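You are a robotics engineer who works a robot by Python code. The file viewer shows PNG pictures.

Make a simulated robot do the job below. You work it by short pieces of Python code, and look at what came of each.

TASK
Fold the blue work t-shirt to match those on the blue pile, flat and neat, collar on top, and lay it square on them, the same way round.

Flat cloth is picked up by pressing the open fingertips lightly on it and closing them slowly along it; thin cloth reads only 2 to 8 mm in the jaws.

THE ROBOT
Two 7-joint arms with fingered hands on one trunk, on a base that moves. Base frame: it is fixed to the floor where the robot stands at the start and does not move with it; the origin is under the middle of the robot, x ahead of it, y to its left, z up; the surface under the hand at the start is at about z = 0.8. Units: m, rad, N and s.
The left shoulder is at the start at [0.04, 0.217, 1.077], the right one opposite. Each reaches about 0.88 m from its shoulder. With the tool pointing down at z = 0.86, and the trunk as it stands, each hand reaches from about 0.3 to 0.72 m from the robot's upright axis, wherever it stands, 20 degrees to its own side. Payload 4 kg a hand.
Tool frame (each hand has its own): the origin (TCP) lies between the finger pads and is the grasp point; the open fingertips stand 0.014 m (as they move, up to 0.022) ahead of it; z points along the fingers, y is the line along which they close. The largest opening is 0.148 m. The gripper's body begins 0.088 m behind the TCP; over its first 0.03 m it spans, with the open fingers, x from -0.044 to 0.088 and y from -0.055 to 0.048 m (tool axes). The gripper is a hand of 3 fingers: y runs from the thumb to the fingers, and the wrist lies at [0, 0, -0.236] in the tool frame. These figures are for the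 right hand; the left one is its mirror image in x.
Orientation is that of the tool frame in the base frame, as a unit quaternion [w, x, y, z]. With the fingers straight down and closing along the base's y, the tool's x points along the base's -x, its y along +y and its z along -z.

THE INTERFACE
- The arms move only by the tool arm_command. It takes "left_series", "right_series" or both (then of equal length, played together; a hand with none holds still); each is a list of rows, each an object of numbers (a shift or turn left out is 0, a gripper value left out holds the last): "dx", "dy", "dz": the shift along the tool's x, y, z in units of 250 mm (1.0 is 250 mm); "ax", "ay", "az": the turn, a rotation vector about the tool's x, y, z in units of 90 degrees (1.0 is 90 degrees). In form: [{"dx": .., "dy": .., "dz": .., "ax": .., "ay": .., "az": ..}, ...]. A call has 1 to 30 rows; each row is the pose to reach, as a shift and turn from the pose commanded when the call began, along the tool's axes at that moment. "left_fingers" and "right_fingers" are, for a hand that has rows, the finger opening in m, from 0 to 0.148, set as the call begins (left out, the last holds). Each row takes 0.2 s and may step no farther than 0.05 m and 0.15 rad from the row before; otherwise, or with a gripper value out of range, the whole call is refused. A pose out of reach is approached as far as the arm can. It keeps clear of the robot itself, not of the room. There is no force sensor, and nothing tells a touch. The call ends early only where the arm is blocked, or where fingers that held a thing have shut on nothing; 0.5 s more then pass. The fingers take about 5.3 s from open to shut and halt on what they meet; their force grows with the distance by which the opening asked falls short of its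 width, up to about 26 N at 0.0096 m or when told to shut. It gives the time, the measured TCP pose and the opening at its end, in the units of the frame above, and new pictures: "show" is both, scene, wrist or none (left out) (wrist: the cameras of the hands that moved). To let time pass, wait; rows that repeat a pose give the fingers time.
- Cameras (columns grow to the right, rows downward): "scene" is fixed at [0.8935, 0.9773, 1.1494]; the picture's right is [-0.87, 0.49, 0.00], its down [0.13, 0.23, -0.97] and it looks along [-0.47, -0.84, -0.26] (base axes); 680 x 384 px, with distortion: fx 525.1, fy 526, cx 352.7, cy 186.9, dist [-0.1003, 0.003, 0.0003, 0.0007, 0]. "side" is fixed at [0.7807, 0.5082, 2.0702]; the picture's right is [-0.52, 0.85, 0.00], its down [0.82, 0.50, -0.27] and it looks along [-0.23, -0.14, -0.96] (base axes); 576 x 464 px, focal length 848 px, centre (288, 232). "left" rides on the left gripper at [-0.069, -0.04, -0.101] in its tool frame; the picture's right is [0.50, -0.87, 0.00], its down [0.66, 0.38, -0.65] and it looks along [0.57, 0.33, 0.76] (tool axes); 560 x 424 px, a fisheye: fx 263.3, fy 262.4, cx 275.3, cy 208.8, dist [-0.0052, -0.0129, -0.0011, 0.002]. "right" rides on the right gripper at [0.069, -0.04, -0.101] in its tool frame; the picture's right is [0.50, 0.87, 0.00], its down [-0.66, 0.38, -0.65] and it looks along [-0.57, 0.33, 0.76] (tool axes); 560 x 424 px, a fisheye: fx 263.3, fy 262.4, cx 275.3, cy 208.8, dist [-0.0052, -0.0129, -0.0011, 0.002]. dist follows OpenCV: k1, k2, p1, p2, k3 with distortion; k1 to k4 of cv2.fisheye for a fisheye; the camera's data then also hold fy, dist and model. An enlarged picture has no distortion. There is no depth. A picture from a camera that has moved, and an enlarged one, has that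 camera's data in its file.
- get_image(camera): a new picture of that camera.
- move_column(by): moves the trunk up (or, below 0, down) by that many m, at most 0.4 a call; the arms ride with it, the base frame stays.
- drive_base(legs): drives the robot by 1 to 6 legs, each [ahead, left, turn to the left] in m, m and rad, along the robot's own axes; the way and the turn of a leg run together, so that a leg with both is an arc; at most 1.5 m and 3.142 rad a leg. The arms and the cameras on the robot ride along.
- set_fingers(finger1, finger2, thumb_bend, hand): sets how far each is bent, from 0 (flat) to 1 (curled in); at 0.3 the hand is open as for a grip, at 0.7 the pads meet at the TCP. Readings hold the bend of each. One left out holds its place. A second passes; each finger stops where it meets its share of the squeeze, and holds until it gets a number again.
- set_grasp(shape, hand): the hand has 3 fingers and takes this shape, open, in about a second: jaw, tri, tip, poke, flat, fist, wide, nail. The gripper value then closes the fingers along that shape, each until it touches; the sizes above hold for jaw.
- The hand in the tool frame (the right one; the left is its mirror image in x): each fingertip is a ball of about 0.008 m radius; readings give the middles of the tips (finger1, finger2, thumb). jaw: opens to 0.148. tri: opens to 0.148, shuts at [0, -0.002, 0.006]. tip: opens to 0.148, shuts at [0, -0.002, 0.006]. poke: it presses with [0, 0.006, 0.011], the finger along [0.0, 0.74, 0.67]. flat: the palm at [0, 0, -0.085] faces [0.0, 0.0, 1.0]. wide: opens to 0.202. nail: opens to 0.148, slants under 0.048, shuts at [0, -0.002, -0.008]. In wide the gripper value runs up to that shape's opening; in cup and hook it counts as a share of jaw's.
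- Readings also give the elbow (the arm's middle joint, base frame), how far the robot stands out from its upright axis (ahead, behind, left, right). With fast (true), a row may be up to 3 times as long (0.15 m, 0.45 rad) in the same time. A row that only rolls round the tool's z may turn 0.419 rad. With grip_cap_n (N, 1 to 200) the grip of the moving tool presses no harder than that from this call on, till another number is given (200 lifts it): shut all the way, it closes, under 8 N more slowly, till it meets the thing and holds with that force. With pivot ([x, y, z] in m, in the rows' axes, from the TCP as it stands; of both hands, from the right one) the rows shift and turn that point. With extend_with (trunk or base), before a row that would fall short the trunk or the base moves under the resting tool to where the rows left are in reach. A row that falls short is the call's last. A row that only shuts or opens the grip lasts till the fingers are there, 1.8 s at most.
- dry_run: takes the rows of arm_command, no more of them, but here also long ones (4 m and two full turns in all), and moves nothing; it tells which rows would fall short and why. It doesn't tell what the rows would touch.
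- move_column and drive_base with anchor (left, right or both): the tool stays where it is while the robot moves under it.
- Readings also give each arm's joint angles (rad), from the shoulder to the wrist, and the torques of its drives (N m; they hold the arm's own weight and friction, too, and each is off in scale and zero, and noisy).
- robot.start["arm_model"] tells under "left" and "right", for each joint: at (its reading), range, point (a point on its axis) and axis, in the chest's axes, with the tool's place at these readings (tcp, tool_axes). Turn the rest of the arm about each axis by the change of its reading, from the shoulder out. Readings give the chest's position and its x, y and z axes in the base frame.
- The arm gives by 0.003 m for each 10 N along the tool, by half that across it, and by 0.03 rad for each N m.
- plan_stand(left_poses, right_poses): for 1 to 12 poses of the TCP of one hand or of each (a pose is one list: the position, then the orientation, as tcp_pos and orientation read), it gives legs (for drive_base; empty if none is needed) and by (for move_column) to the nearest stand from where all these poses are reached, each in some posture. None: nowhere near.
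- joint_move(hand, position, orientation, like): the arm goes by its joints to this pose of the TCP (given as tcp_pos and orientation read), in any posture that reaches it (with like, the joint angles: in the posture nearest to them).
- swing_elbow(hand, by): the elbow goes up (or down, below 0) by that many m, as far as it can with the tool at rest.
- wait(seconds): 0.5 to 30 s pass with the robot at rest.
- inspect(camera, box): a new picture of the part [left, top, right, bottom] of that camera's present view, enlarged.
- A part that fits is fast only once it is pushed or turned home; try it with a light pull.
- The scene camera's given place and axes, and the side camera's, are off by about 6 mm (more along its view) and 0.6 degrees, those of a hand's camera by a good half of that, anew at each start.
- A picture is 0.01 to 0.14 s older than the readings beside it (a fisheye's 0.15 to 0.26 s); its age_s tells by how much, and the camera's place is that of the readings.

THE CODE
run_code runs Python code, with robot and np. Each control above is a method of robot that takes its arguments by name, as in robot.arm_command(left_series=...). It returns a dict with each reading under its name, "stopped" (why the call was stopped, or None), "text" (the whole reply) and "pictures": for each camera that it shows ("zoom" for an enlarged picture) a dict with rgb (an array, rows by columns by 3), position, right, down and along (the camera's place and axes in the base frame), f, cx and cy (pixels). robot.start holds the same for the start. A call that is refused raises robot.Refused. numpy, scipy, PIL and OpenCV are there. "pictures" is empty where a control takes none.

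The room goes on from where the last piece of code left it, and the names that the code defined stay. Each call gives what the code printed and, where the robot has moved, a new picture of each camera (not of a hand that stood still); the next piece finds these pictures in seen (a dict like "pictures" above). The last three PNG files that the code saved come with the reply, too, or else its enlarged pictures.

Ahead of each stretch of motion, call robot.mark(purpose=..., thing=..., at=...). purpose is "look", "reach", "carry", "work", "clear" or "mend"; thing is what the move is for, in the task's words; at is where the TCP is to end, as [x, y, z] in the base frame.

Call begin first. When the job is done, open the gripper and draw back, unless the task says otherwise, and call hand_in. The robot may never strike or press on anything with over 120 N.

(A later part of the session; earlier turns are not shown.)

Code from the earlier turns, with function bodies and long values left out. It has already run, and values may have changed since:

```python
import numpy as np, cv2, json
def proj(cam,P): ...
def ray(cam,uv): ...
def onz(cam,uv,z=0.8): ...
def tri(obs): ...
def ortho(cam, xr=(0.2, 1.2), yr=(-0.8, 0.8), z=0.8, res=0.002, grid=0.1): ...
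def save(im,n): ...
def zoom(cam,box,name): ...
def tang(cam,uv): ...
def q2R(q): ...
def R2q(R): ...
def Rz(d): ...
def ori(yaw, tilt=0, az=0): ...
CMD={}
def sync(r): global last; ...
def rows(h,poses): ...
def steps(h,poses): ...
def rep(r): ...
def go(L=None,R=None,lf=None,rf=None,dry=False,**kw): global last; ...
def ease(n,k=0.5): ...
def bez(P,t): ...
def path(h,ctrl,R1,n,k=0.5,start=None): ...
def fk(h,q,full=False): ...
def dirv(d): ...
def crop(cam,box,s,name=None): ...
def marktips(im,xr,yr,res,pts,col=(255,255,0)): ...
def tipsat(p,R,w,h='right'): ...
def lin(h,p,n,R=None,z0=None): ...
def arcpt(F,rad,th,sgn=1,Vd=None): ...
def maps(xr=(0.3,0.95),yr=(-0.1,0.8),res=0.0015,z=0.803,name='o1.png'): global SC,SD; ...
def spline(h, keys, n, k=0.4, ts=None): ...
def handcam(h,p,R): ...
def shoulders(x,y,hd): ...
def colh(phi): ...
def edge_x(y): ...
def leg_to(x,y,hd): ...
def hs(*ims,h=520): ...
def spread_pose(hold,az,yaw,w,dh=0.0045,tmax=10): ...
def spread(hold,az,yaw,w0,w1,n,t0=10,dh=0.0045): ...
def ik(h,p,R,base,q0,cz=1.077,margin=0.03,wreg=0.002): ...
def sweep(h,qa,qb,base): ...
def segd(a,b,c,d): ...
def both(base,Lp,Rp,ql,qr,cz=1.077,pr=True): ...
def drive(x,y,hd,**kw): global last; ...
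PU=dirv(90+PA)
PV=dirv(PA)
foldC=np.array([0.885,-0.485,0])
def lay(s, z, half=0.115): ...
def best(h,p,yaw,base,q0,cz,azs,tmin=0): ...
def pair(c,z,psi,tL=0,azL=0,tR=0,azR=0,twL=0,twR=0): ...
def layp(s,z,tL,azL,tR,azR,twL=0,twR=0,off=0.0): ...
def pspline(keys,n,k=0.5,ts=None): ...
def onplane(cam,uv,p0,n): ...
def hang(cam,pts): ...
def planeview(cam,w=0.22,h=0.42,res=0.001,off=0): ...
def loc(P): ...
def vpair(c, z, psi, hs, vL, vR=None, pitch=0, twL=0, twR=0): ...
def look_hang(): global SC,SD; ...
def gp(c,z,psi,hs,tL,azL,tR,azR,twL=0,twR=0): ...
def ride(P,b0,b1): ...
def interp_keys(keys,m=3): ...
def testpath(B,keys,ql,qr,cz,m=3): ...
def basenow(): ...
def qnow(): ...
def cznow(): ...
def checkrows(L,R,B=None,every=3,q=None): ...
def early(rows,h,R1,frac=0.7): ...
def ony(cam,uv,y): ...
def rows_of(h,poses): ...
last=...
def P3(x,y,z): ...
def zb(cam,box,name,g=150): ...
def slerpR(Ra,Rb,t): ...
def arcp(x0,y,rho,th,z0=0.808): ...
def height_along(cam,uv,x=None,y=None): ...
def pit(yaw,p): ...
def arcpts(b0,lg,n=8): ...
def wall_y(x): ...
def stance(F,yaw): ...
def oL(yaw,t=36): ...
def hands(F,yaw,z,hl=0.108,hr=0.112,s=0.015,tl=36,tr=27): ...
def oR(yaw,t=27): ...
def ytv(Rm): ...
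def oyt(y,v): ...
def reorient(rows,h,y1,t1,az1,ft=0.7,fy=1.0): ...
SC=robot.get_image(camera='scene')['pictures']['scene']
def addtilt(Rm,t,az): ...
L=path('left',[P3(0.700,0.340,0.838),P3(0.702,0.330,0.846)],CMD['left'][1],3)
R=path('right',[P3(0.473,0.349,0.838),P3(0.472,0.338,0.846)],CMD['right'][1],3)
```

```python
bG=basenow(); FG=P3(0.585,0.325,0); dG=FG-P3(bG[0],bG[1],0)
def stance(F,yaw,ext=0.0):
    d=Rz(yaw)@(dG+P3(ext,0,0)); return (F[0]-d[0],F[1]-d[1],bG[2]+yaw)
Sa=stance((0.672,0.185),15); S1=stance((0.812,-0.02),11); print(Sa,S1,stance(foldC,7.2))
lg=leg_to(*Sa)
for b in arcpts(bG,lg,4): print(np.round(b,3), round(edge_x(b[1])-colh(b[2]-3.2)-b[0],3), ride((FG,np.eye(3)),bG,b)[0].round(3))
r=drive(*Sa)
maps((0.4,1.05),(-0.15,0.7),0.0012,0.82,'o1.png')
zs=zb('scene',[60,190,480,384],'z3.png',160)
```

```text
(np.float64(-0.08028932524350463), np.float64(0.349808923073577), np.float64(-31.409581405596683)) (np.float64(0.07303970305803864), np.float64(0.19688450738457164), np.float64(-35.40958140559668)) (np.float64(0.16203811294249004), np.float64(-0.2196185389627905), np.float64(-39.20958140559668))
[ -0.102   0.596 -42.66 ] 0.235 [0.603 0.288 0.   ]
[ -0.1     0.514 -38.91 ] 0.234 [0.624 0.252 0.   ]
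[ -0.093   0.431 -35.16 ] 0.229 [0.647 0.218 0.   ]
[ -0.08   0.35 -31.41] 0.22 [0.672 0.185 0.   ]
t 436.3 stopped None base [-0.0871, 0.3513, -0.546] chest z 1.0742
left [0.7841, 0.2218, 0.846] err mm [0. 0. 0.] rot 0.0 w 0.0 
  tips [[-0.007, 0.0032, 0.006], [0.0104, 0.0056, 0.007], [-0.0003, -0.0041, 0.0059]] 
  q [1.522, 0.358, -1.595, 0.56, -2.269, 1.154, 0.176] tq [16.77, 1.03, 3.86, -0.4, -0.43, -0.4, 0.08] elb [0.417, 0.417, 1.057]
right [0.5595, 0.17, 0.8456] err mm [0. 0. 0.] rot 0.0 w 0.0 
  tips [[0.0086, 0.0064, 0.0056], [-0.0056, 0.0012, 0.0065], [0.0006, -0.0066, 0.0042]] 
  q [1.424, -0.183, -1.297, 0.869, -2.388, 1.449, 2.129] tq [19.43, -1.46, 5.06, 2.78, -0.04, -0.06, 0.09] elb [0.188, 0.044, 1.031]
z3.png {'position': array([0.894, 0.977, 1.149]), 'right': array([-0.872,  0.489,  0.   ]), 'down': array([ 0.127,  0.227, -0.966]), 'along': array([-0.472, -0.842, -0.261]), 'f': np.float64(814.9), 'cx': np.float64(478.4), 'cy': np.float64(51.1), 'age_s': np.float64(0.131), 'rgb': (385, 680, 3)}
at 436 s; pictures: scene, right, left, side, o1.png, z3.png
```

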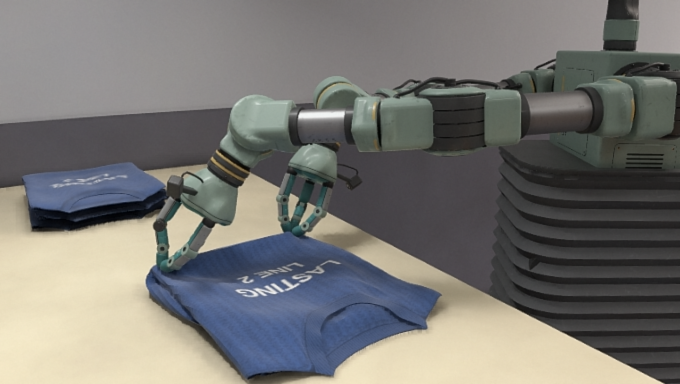

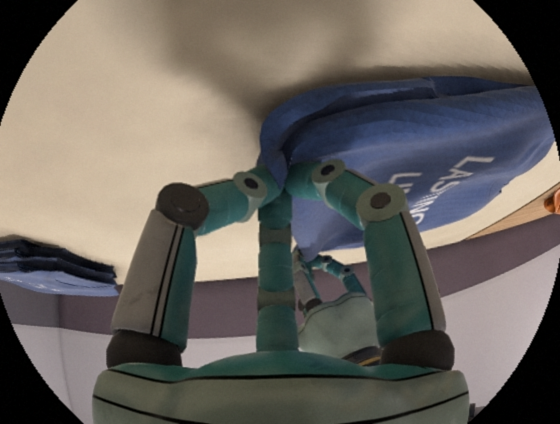

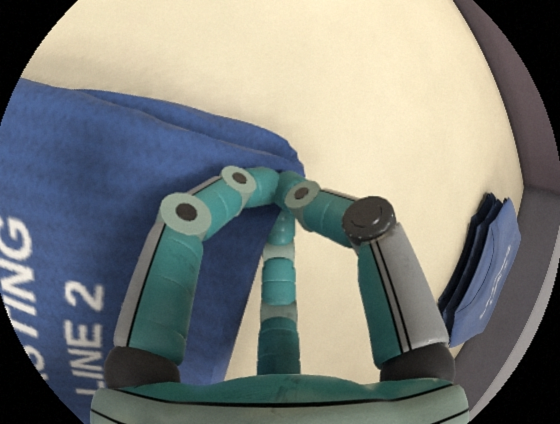

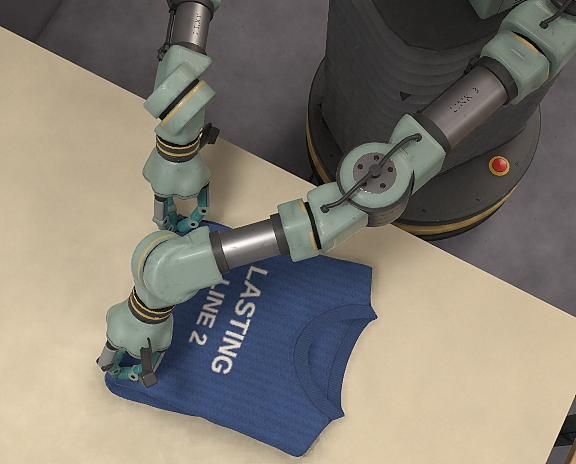

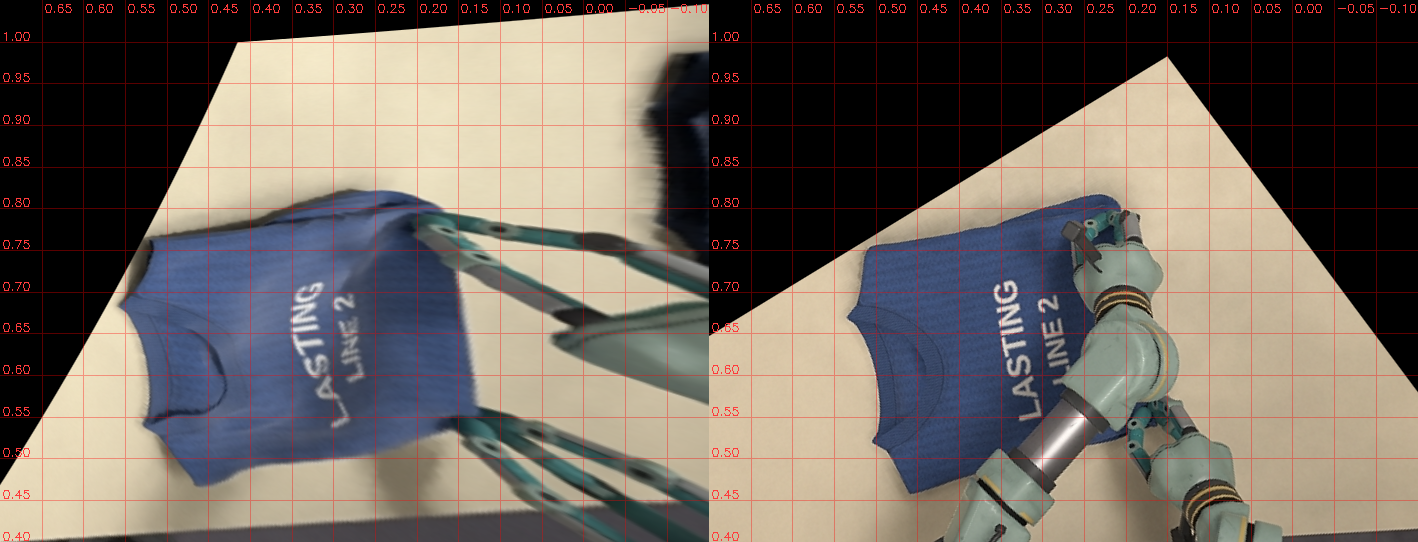

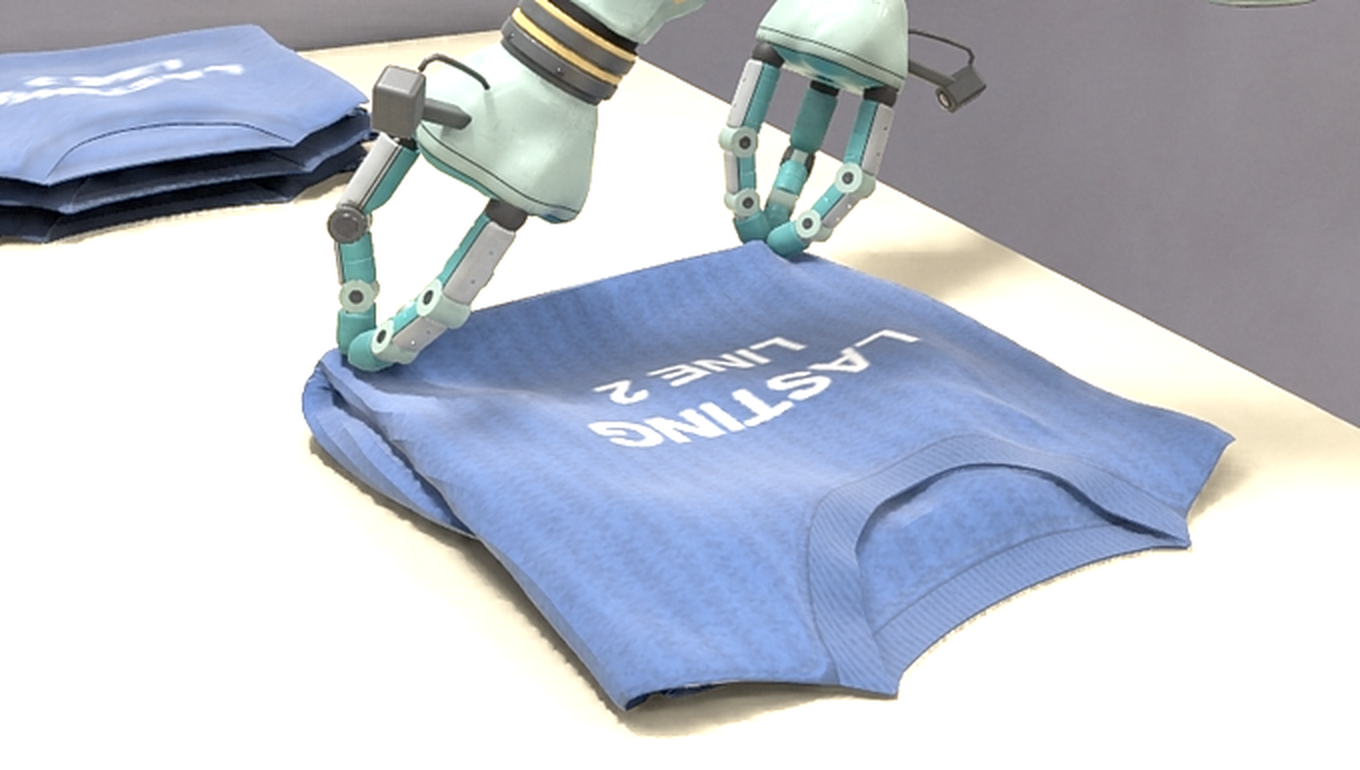

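```python
lg=leg_to(*S1); b0=basenow(); Fn=ride((FG,np.eye(3)),bG,b0)
for b in arcpts(b0,lg,4): print(np.round(b,3), round(edge_x(b[1])-colh(b[2]-3.2)-b[0],3), ride(Fn,b0,b)[0].round(3))
r=drive(*S1)
maps((0.55,1.1),(-0.55,0.4),0.0013,0.82,'o1.png')
zs=zb('scene',[0,140,340,340],'z3.png',160)
```

```text
[ -0.046   0.314 -32.315] 0.188 [0.704 0.137 0.   ]
[-6.0000e-03  2.7600e-01 -3.3347e+01] 0.15 [0.741 0.085 0.   ]
[ 3.4000e-02  2.3700e-01 -3.4378e+01] 0.113 [0.777 0.033 0.   ]
[  0.073   0.197 -35.41 ] 0.076 [ 0.812 -0.02   0.   ]
t 439.1 stopped None base [0.0743, 0.1981, -0.622] chest z 1.0742
left [0.931, 0.0068, 0.8464] err mm [0. 0. 0.] rot 0.0 w 0.0 
  tips [[-0.007, 0.0032, 0.006], [0.0104, 0.0056, 0.007], [-0.0003, -0.0041, 0.0059]] 
  q [1.524, 0.363, -1.597, 0.572, -2.274, 1.157, 0.187] tq [16.95, 0.47, 4.23, -0.82, -0.27, -0.45, 0.03] elb [0.58, 0.229, 1.057]
right [0.7039, -0.0287, 0.846] err mm [0. 0. 0.] rot 0.0 w 0.0 
  tips [[0.0086, 0.0064, 0.0056], [-0.0056, 0.0012, 0.0065], [0.0006, -0.0066, 0.0042]] 
  q [1.424, -0.182, -1.297, 0.871, -2.388, 1.449, 2.129] tq [19.92, -1.35, 4.92, 2.21, 0.04, -0.15, 0.03] elb [0.325, -0.129, 1.031]
z3.png {'position': array([0.894, 0.977, 1.149]), 'right': array([-0.872,  0.489,  0.   ]), 'down': array([ 0.127,  0.227, -0.966]), 'along': array([-0.472, -0.842, -0.261]), 'f': np.float64(952.9), 'cx': np.float64(689.4), 'cy': np.float64(89.6), 'age_s': np.float64(0.125), 'rgb': (385, 680, 3)}
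at 439 s; pictures: scene, right, left, side, o1.png, z3.png
```

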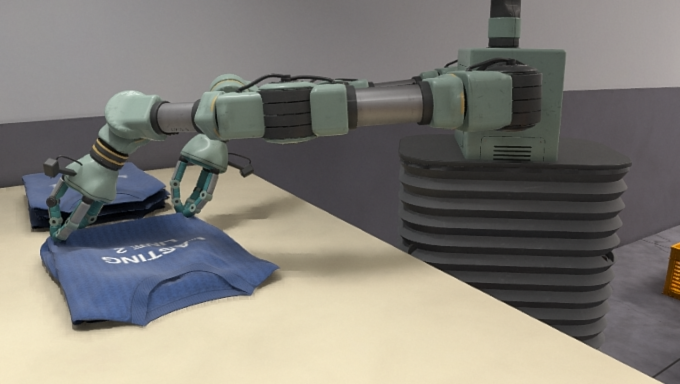

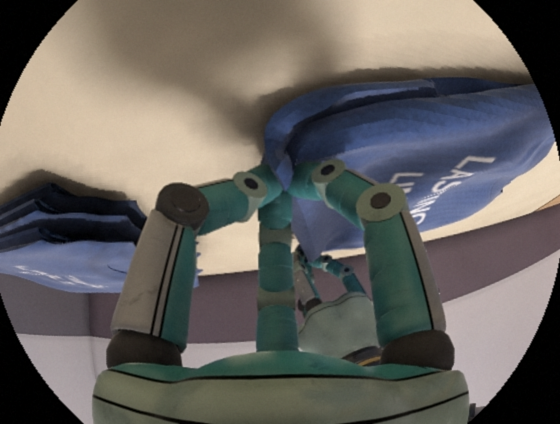

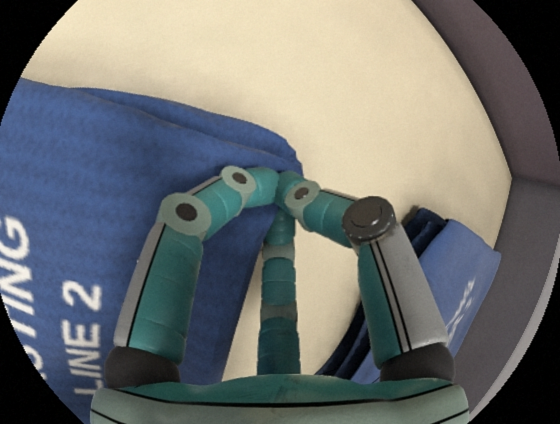

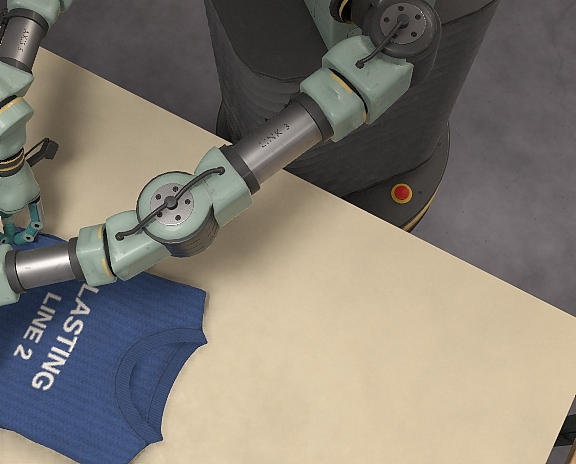

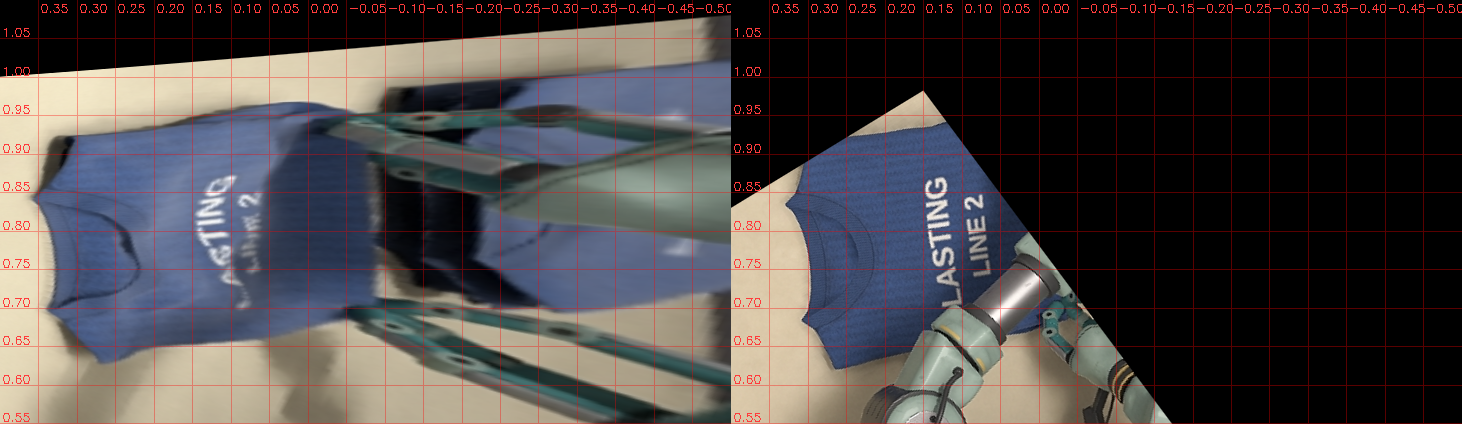

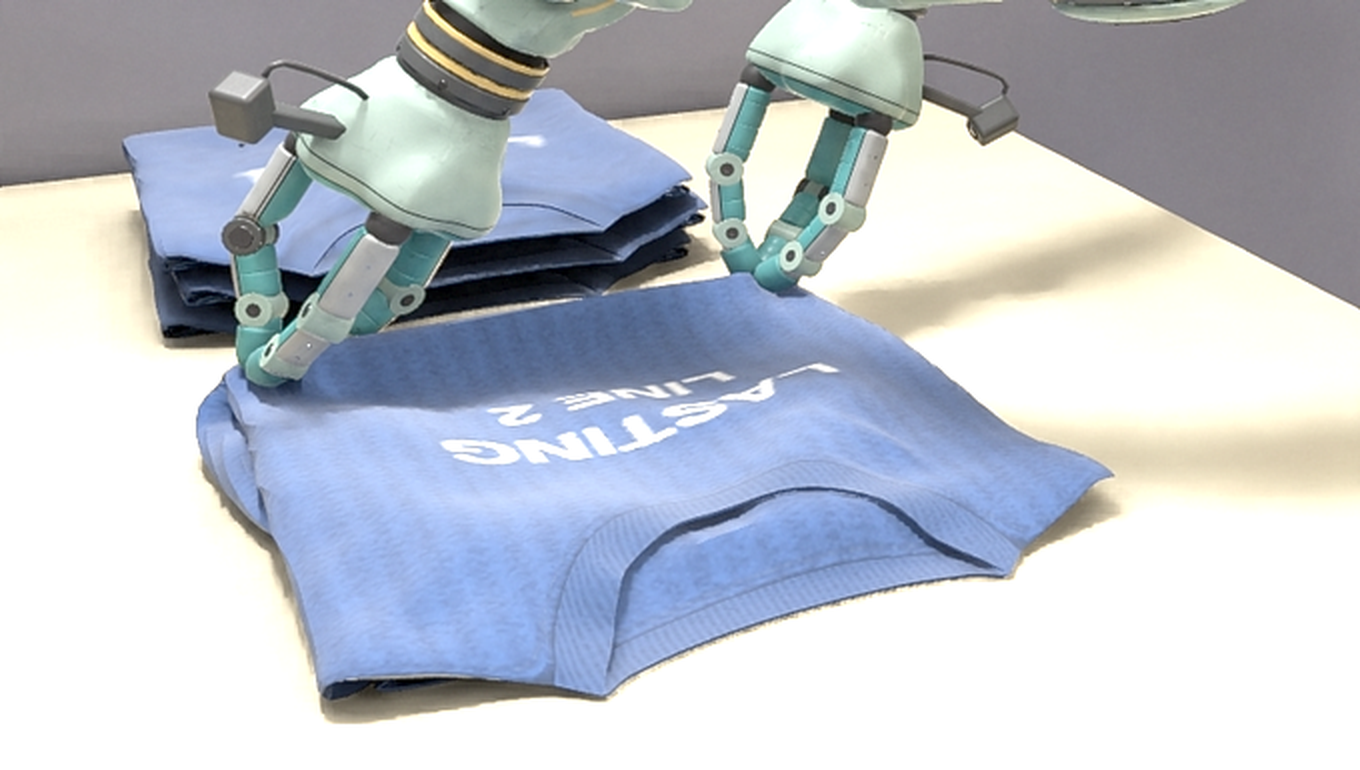

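```python
b0=basenow(); print(b0)
pl,Rl=CMD['left']; pr_,Rr=CMD['right']; dv=pl-pr_; ang0=np.degrees(np.arctan2(dv[1],dv[0])); print('pair',np.linalg.norm(dv),ang0, ytv(Rl),ytv(Rr))
BE=(0.150,-0.215,-40.2); angE=6.0; HSp=np.linalg.norm(dv)/2+0.001
def endp(s,z,ang=angE,off=0,dtl=0,dtr=0):
    c=foldC+PU*s+PV*off+P3(0,0,z); d=Rz(ang)@P3(HSp,0,0); Q=Rz(ang-ang0)
    return (c+d,addtilt(Q@Rl,dtl,-30)),(c-d,addtilt(Q@Rr,dtr,0))
for dtl,dtr in ((2,0),(4,-2),(6,-3)):
    E=endp(0.012,0.905,dtl=dtl,dtr=dtr); KL=ride(E[0],BE,b0); KR=ride(E[1],BE,b0); print(dtl,dtr,KL[0].round(3),KR[0].round(3))
    ql,qr=qnow(); ql,qr=both(b0,KL,KR,ql,qr,cznow()); ql,qr=both(BE,E[0],E[1],ql,qr,cznow())
    E=endp(0.010,0.875,dtl=dtl,dtr=dtr); both(BE,E[0],E[1],ql,qr,cznow())
print(edge_x(BE[1])-colh(BE[2]-3.2)-BE[0]); print([ (k,v) for k,v in last.items() if 'stand' in k or 'axis' in k])
zl=zb('left',[380,160,540,340],'z1.png',150)
zr=zb('right',[0,160,200,320],'z2.png',130)
zs=zb('scene',[0,150,200,250],'z3.png',160)
```

```text
(0.0743, 0.1981, np.float64(-35.6379748571372))
pair 0.22985826067383358 8.884507242412926 (np.float64(63.562945497411015), array([35.25232777, -9.29674897])) (np.float64(-32.79907105439225), array([27.04972861,  5.79703506]))
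2 0 [0.94  0.02  0.905] [ 0.712 -0.022  0.905]
L 0.0 0.0 [ 1.6   0.35 -1.59  0.48 -2.25  1.2   0.1 ] R 0.0 0.0 [ 1.54 -0.28 -1.25  0.66 -2.31  1.5   1.96] gap 0.174 elbR [ 0.33 -0.1   1.07]
L 0.0 0.0 [ 1.6   0.35 -1.59  0.48 -2.25  1.2   0.1 ] R 0.0 0.0 [ 1.54 -0.28 -1.25  0.65 -2.31  1.5   1.96] gap 0.174 elbR [ 0.38 -0.53  1.07]
L 0.0 0.0 [ 1.55  0.33 -1.58  0.45 -2.25  1.14  0.13] R 0.0 0.0 [ 1.49 -0.27 -1.26  0.66 -2.32  1.45  1.97] gap 0.174 elbR [ 0.38 -0.53  1.06]
4 -2 [0.94  0.02  0.905] [ 0.712 -0.022  0.905]
L 0.0 0.0 [ 1.59  0.4  -1.6   0.6  -2.3   1.18  0.2 ] R 0.0 0.0 [ 1.56 -0.33 -1.25  0.54 -2.29  1.52  1.89] gap 0.171 elbR [ 0.34 -0.08  1.08]
L 0.0 0.0 [ 1.59  0.4  -1.6   0.6  -2.3   1.18  0.2 ] R 0.0 0.0 [ 1.56 -0.33 -1.25  0.54 -2.29  1.52  1.89] gap 0.171 elbR [ 0.39 -0.51  1.08]
L 0.0 0.0 [ 1.54  0.38 -1.59  0.58 -2.3   1.12  0.23] R 0.0 0.0 [ 1.51 -0.32 -1.25  0.55 -2.3   1.48  1.9 ] gap 0.171 elbR [ 0.39 -0.51  1.06]
6 -3 [0.94  0.02  0.905] [ 0.712 -0.022  0.905]
L 0.0 0.0 [ 1.59  0.43 -1.61  0.69 -2.34  1.16  0.29] R 0.0 0.0 [ 1.58 -0.36 -1.24  0.46 -2.28  1.53  1.84] gap 0.167 elbR [ 0.34 -0.07  1.09]
L 0.0 0.0 [ 1.59  0.43 -1.61  0.69 -2.34  1.16  0.29] R 0.0 0.0 [ 1.58 -0.36 -1.24  0.46 -2.28  1.53  1.84] gap 0.167 elbR [ 0.39 -0.5   1.09]
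L 0.0 0.0 [ 1.54  0.42 -1.6   0.66 -2.35  1.1   0.32] R 0.0 0.0 [ 1.52 -0.35 -1.25  0.48 -2.29  1.49  1.86] gap 0.167 elbR [ 0.39 -0.5   1.07]
0.024983211594035715
[('stands out', [0.83, 0.28, 0.41, 0.28])]
z1.png {'position': array([0.929, 0.069, 0.959]), 'right': array([ 0.412, -0.795,  0.445]), 'down': array([-0.911, -0.343,  0.229]), 'along': array([-0.029, -0.5  , -0.866]), 'f': np.float64(228.0), 'cx': np.float64(71.0), 'cy': np.float64(71.0), 'age_s': np.float64(0.203), 'rgb': (560, 560, 3)}
z2.png {'position': array([ 0.588, -0.033,  0.9  ]), 'right': array([0.022, 0.993, 0.117]), 'down': array([ 0.378, -0.116,  0.918]), 'along': array([ 0.926,  0.024, -0.378]), 'f': np.float64(226.1), 'cx': np.float64(484.7), 'cy': np.float64(75.0), 'age_s': np.float64(0.2), 'rgb': (560, 560, 3)}
z3.png {'position': array([0.894, 0.977, 1.149]), 'right': array([-0.872,  0.489,  0.   ]), 'down': array([ 0.127,  0.227, -0.966]), 'along': array([-0.472, -0.842, -0.261]), 'f': np.float64(1636.3), 'cx': np.float64(1160.2), 'cy': np.float64(149.5), 'age_s': np.float64(0.125), 'rgb': (385, 680, 3)}
at 439 s; pictures: z1.png, z2.png, z3.png
```

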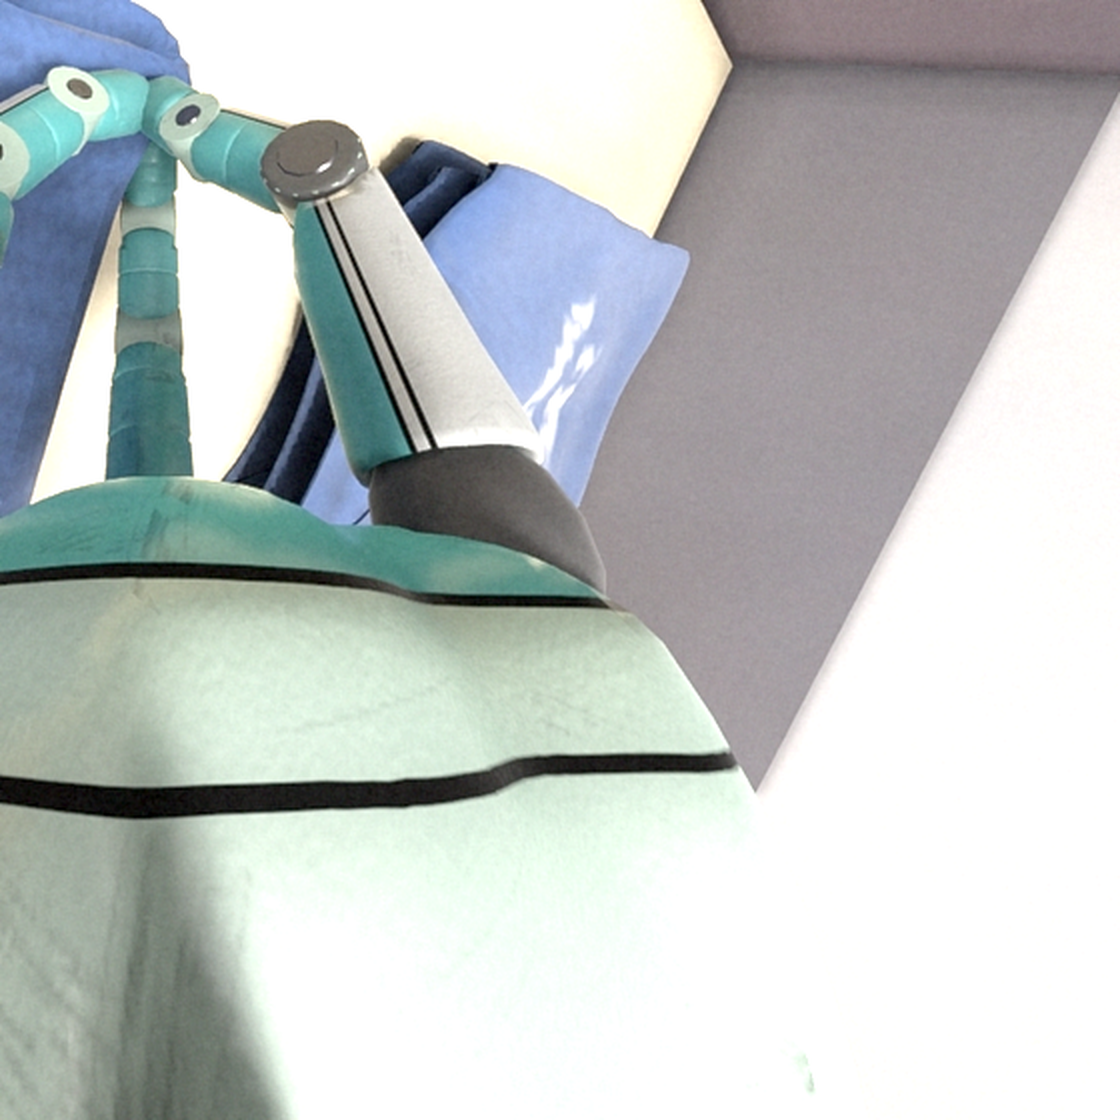

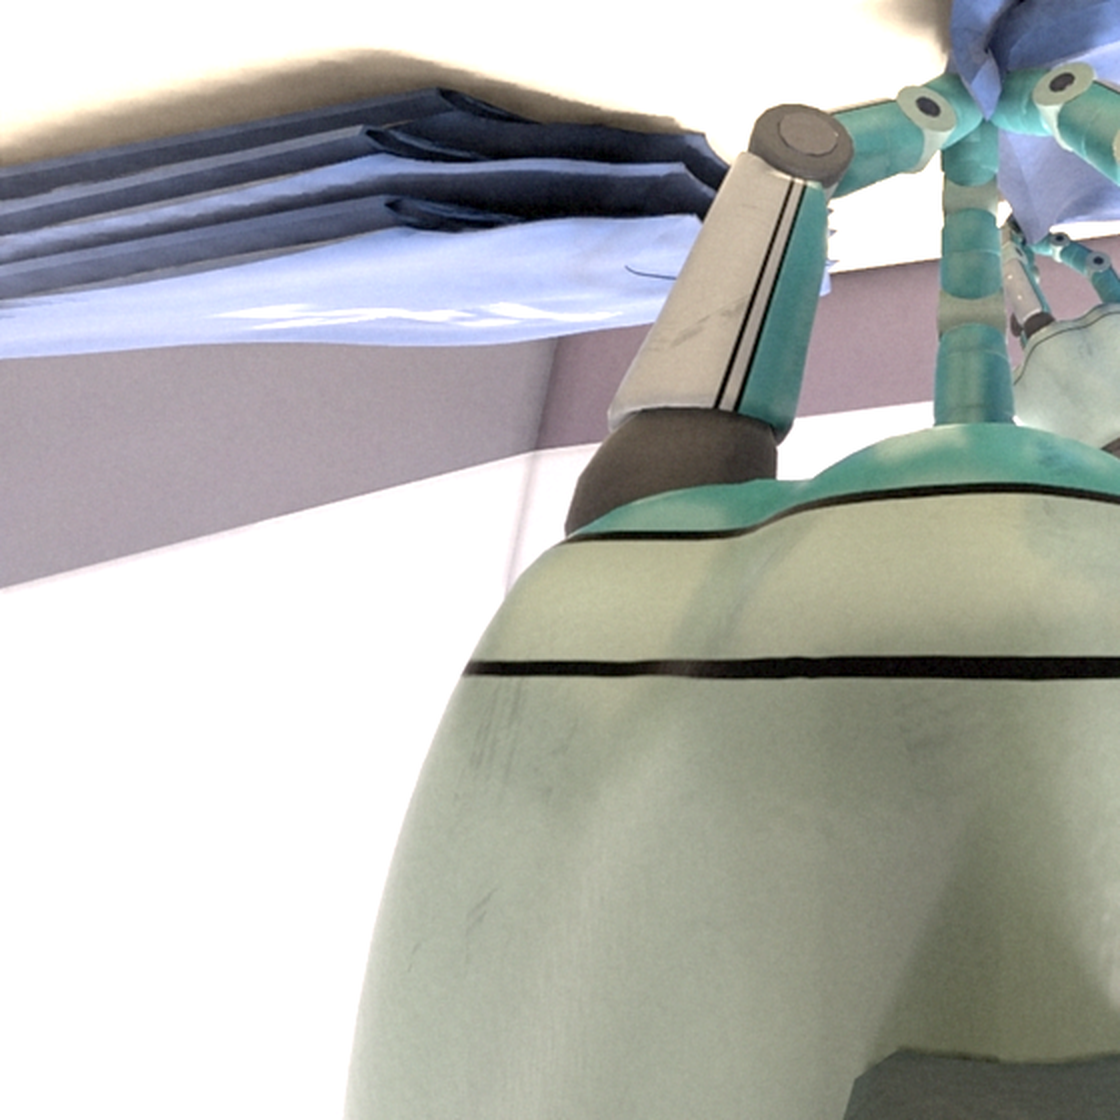

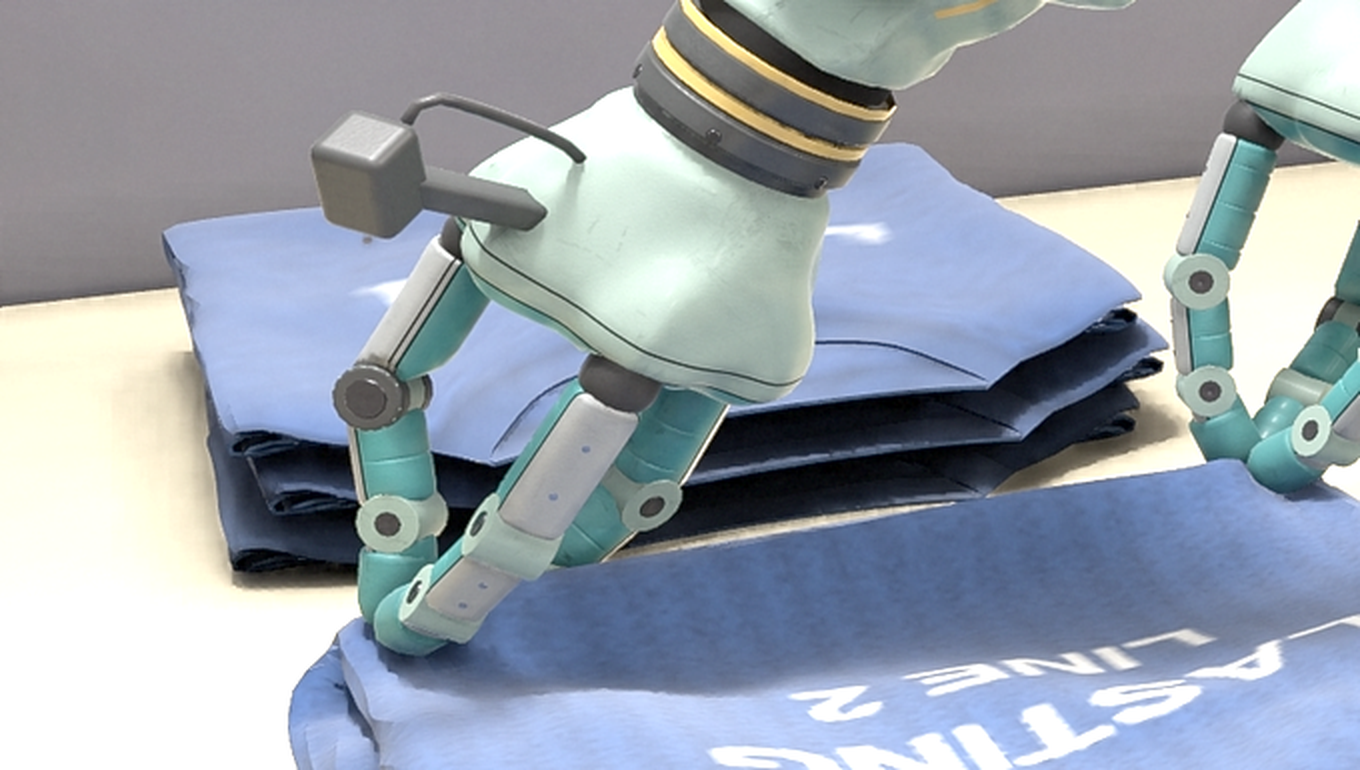

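```python
print('far sh',tri([(zl,(497/2,164/2)),(zs,(232/2,433/2))]))
print('far fold',tri([(zl,(688/2,252/2)),(zs,(163/2,230/2))]))
print('near sh',tri([(zr,(415/2,228/2)),(zs,(1139/2,297/2))]))
print('near tip',tri([(zr,(697/2,214/2)),(zs,(988/2,388/2))]))
print('wall',onz(zs,(0,154),0.801),onz(zs,(680,82),0.801),onz(SC,(229,161),0.801),onz(zl,(733/2,33),0.801),onz(zl,(655/2,238/2),0.801))
print('floor/wall',onz(SC,(500,292),0.0),onz(SC,(635,243),0.0))
```

```text
far sh (array([ 0.98507055, -0.18693268,  0.84419509]), [array([-0.,  0.]), array([0.2, 0.1])])
far fold (array([ 1.01593428, -0.4653361 ,  0.85759666]), [array([-3.9, -2.3]), array([ 1.7, -6.1])])
near sh (array([ 0.713379  , -0.19161435,  0.85173704]), [array([ 0.6, -1. ]), array([ 0. , -0.8])])
near tip (array([ 0.77076768, -0.14524847,  0.83880762]), [array([ 0.2, -0.6]), array([-0. , -0.6])])
wall [ 1.08806508 -0.59517645  0.801     ] [ 0.54452668 -0.59305921  0.801     ] [ 0.44908397 -0.61029435  0.801     ] [ 1.24602799 -0.64226654  0.801     ] [ 1.04997875 -0.66199087  0.801     ]
floor/wall [-0.85595402 -0.68143109  0.        ] [-2.0575737  -0.73478273  0.        ]
at 439 s; pictures: none, as the robot has not moved
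```

```python
E=endp(0.012,0.905,dtl=4,dtr=-1.5); KL=ride(E[0],BE,b0); KR=ride(E[1],BE,b0)
L=path('left',[KL[0]],KL[1],5); R=path('right',[KR[0]],KR[1],5)
d=go(L,R,dry=True)
if 'every row is in reach' in d['text']:
    r=go(L,R)
    print(last['stands out'])
zs=zb('scene',[0,140,340,340],'z3.png',160)
zr=zb('right',[0,60,420,330],'z2.png',130)
```

```text
[('left', (np.float64(0.0151), 0.019)), ('right', (np.float64(0.0149), 0.01))]
every row is in reach
left fingertips at the last pose, as now bent (base frame): [[0.944, 0.027, 0.899], [0.936, 0.011, 0.894], [0.946, 0.018, 0.902]]
right fingertips at the last pose, as now bent (base frame): [[0.711, -0.011, 0.899], [0.72, -0.024, 0.901], [0.712, -0.026, 0.898]]
t 441.2 stopped None base [0.0743, 0.1982, -0.622] chest z 1.0742
left [0.9395, 0.0209, 0.9046] err mm [-0.5  0.5 -0.4] rot 0.001 w 0.0 
  tips [[-0.007, 0.0032, 0.006], [0.0104, 0.0056, 0.007], [-0.0003, -0.0041, 0.0059]] 
  q [1.611, 0.454, -1.628, 0.745, -2.339, 1.21, 0.288] tq [16.67, 0.0, 5.06, -1.04, -0.4, -0.51, -0.02] elb [0.59, 0.261, 1.087]
right [0.7128, -0.0215, 0.9052] err mm [0.7 0.6 0.2] rot 0.006 w 0.0 
  tips [[0.0086, 0.0064, 0.0056], [-0.0056, 0.0012, 0.0065], [0.0006, -0.0066, 0.0042]] 
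  q [1.553, -0.258, -1.272, 0.709, -2.3, 1.534, 1.993] tq [19.66, -0.28, 4.28, 2.51, 0.02, -0.08, 0.03] elb [0.336, -0.104, 1.078]
[0.82, 0.28, 0.43, 0.28]
z3.png {'position': array([0.894, 0.977, 1.149]), 'right': array([-0.872,  0.489,  0.   ]), 'down': array([ 0.127,  0.227, -0.966]), 'along': array([-0.472, -0.842, -0.261]), 'f': np.float64(952.9), 'cx': np.float64(689.4), 'cy': np.float64(89.6), 'age_s': np.float64(0.14), 'rgb': (385, 680, 3)}
z2.png {'position': array([ 0.598, -0.029,  0.962]), 'right': array([-0.001,  0.993,  0.118]), 'down': array([ 0.404, -0.107,  0.908]), 'along': array([ 0.915,  0.048, -0.402]), 'f': np.float64(130.6), 'cx': np.float64(279.8), 'cy': np.float64(279.8), 'age_s': np.float64(0.215), 'rgb': (560, 560, 3)}
at 441 s; pictures: scene, right, left, side, z3.png, z2.png
```

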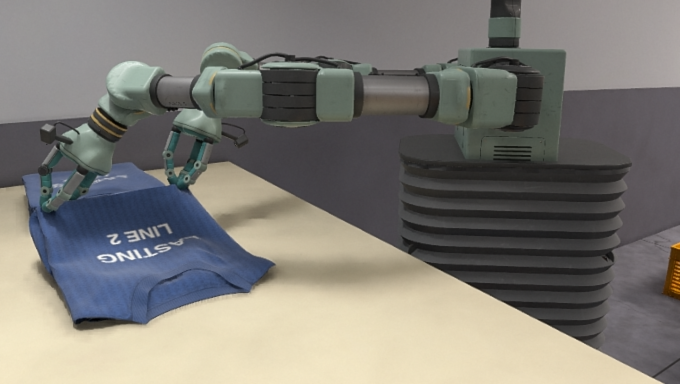

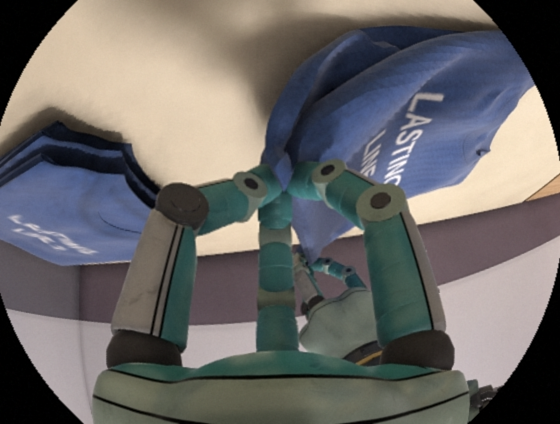

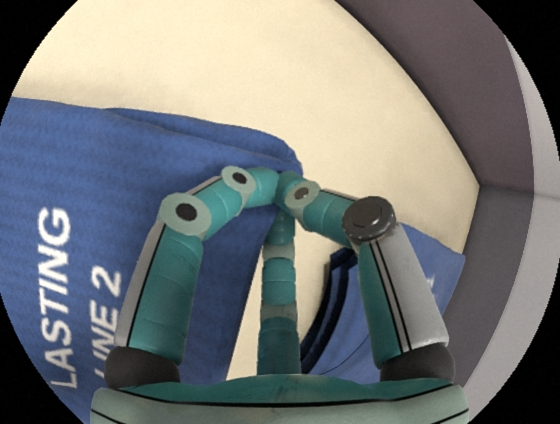

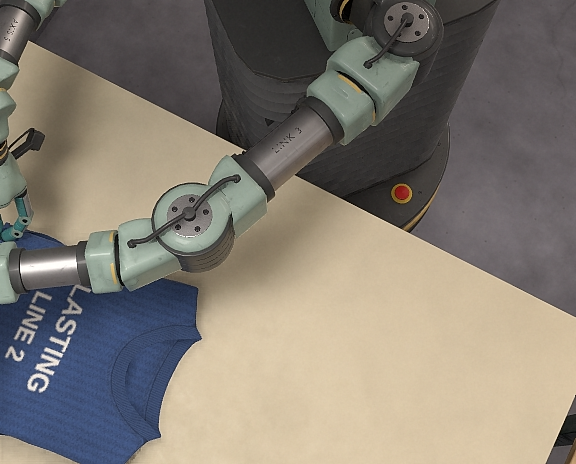

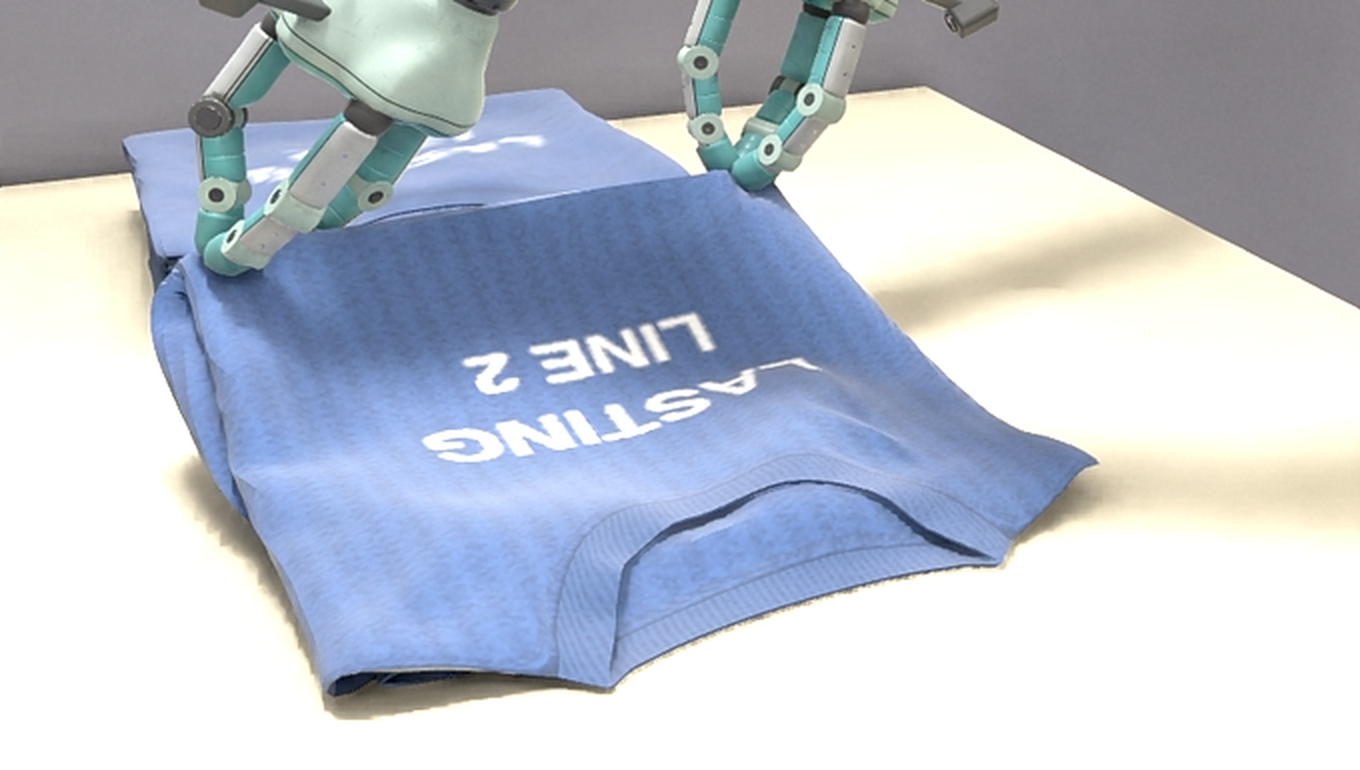

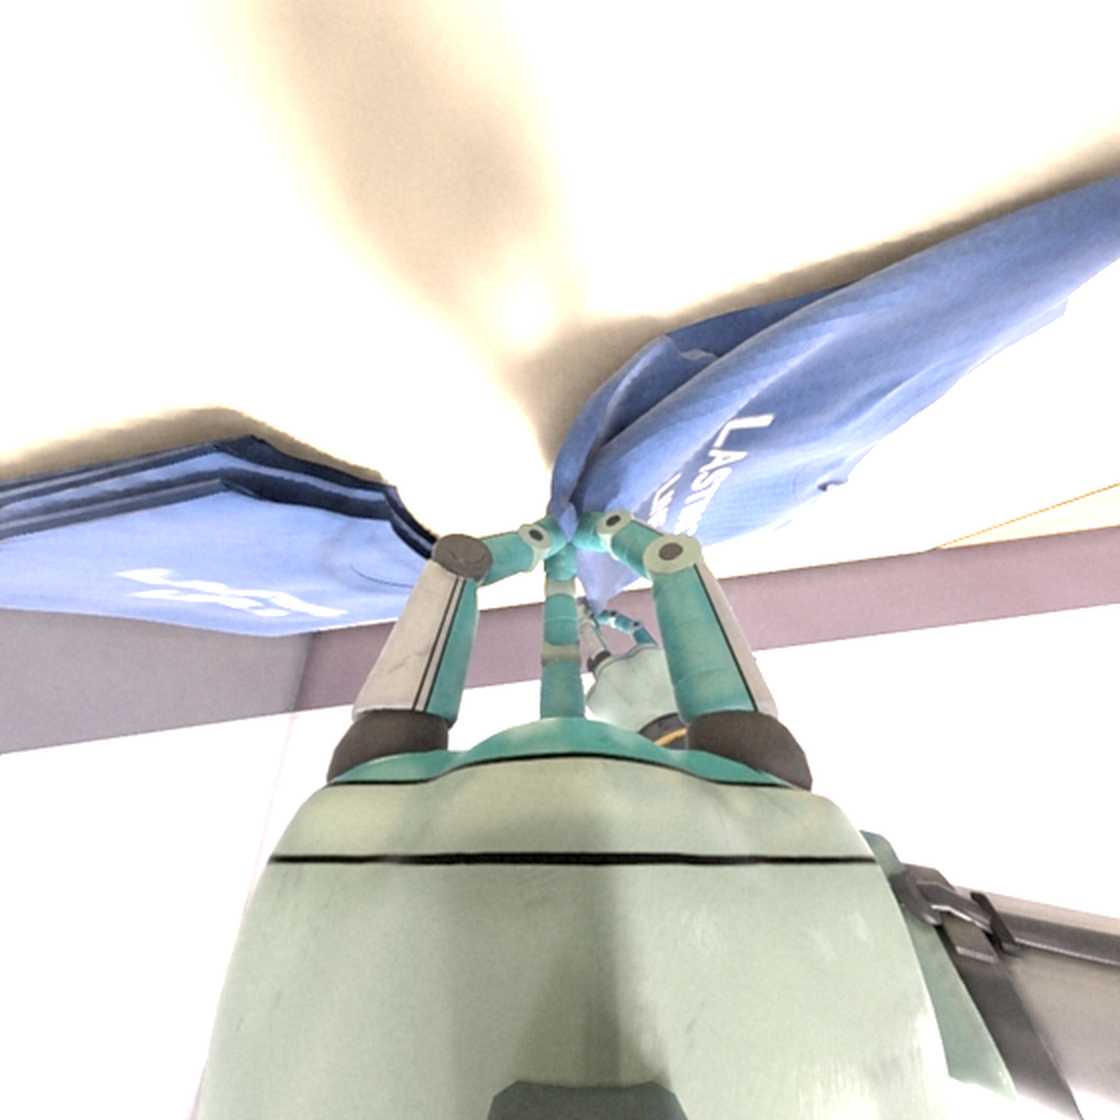

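```python
b0=basenow(); f=0.5; Bm=tuple(np.array(b0)+f*(np.array(BE)-np.array(b0))); print(Bm, ride(CMD['left'],b0,Bm)[0],ride(CMD['right'],b0,Bm)[0])
r=drive(*Bm)
zs=zb('scene',[0,130,300,310],'z3.png',160)
maps((0.55,1.1),(-0.55,0.4),0.0013,0.83,'o1.png')
```

```text
(np.float64(0.11215), np.float64(-0.008400000000000019), np.float64(-37.9189874285686)) [ 0.9700949  -0.22049251  0.905     ] [ 0.74065409 -0.25388666  0.905     ]
t 443.3 stopped None base [0.1189, -0.0065, -0.656] chest z 1.0742
left [0.9744, -0.2184, 0.9034] err mm [0. 0. 0.] rot 0.0 w 0.0 
  tips [[-0.007, 0.0032, 0.006], [0.0104, 0.0056, 0.007], [-0.0003, -0.0041, 0.0059]] 
  q [1.609, 0.449, -1.627, 0.733, -2.335, 1.206, 0.283] tq [17.03, 0.86, 4.71, -0.44, -0.55, -0.45, 0.04] elb [0.633, 0.034, 1.087]
right [0.7456, -0.2525, 0.9043] err mm [0. 0. 0.] rot 0.0 w 0.0 
  tips [[0.0086, 0.0064, 0.0056], [-0.0056, 0.0012, 0.0065], [0.0006, -0.0066, 0.0042]] 
  q [1.552, -0.255, -1.272, 0.712, -2.3, 1.534, 1.993] tq [19.75, -0.41, 4.21, 2.39, -0.08, 0.02, 0.09] elb [0.366, -0.321, 1.077]
z3.png {'position': array([0.894, 0.977, 1.149]), 'right': array([-0.872,  0.489,  0.   ]), 'down': array([ 0.127,  0.227, -0.966]), 'along': array([-0.472, -0.842, -0.261]), 'f': np.float64(1062.3), 'cx': np.float64(768.6), 'cy': np.float64(121.4), 'age_s': np.float64(0.122), 'rgb': (385, 680, 3)}
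at 444 s; pictures: scene, right, left, side, z3.png, o1.png
```

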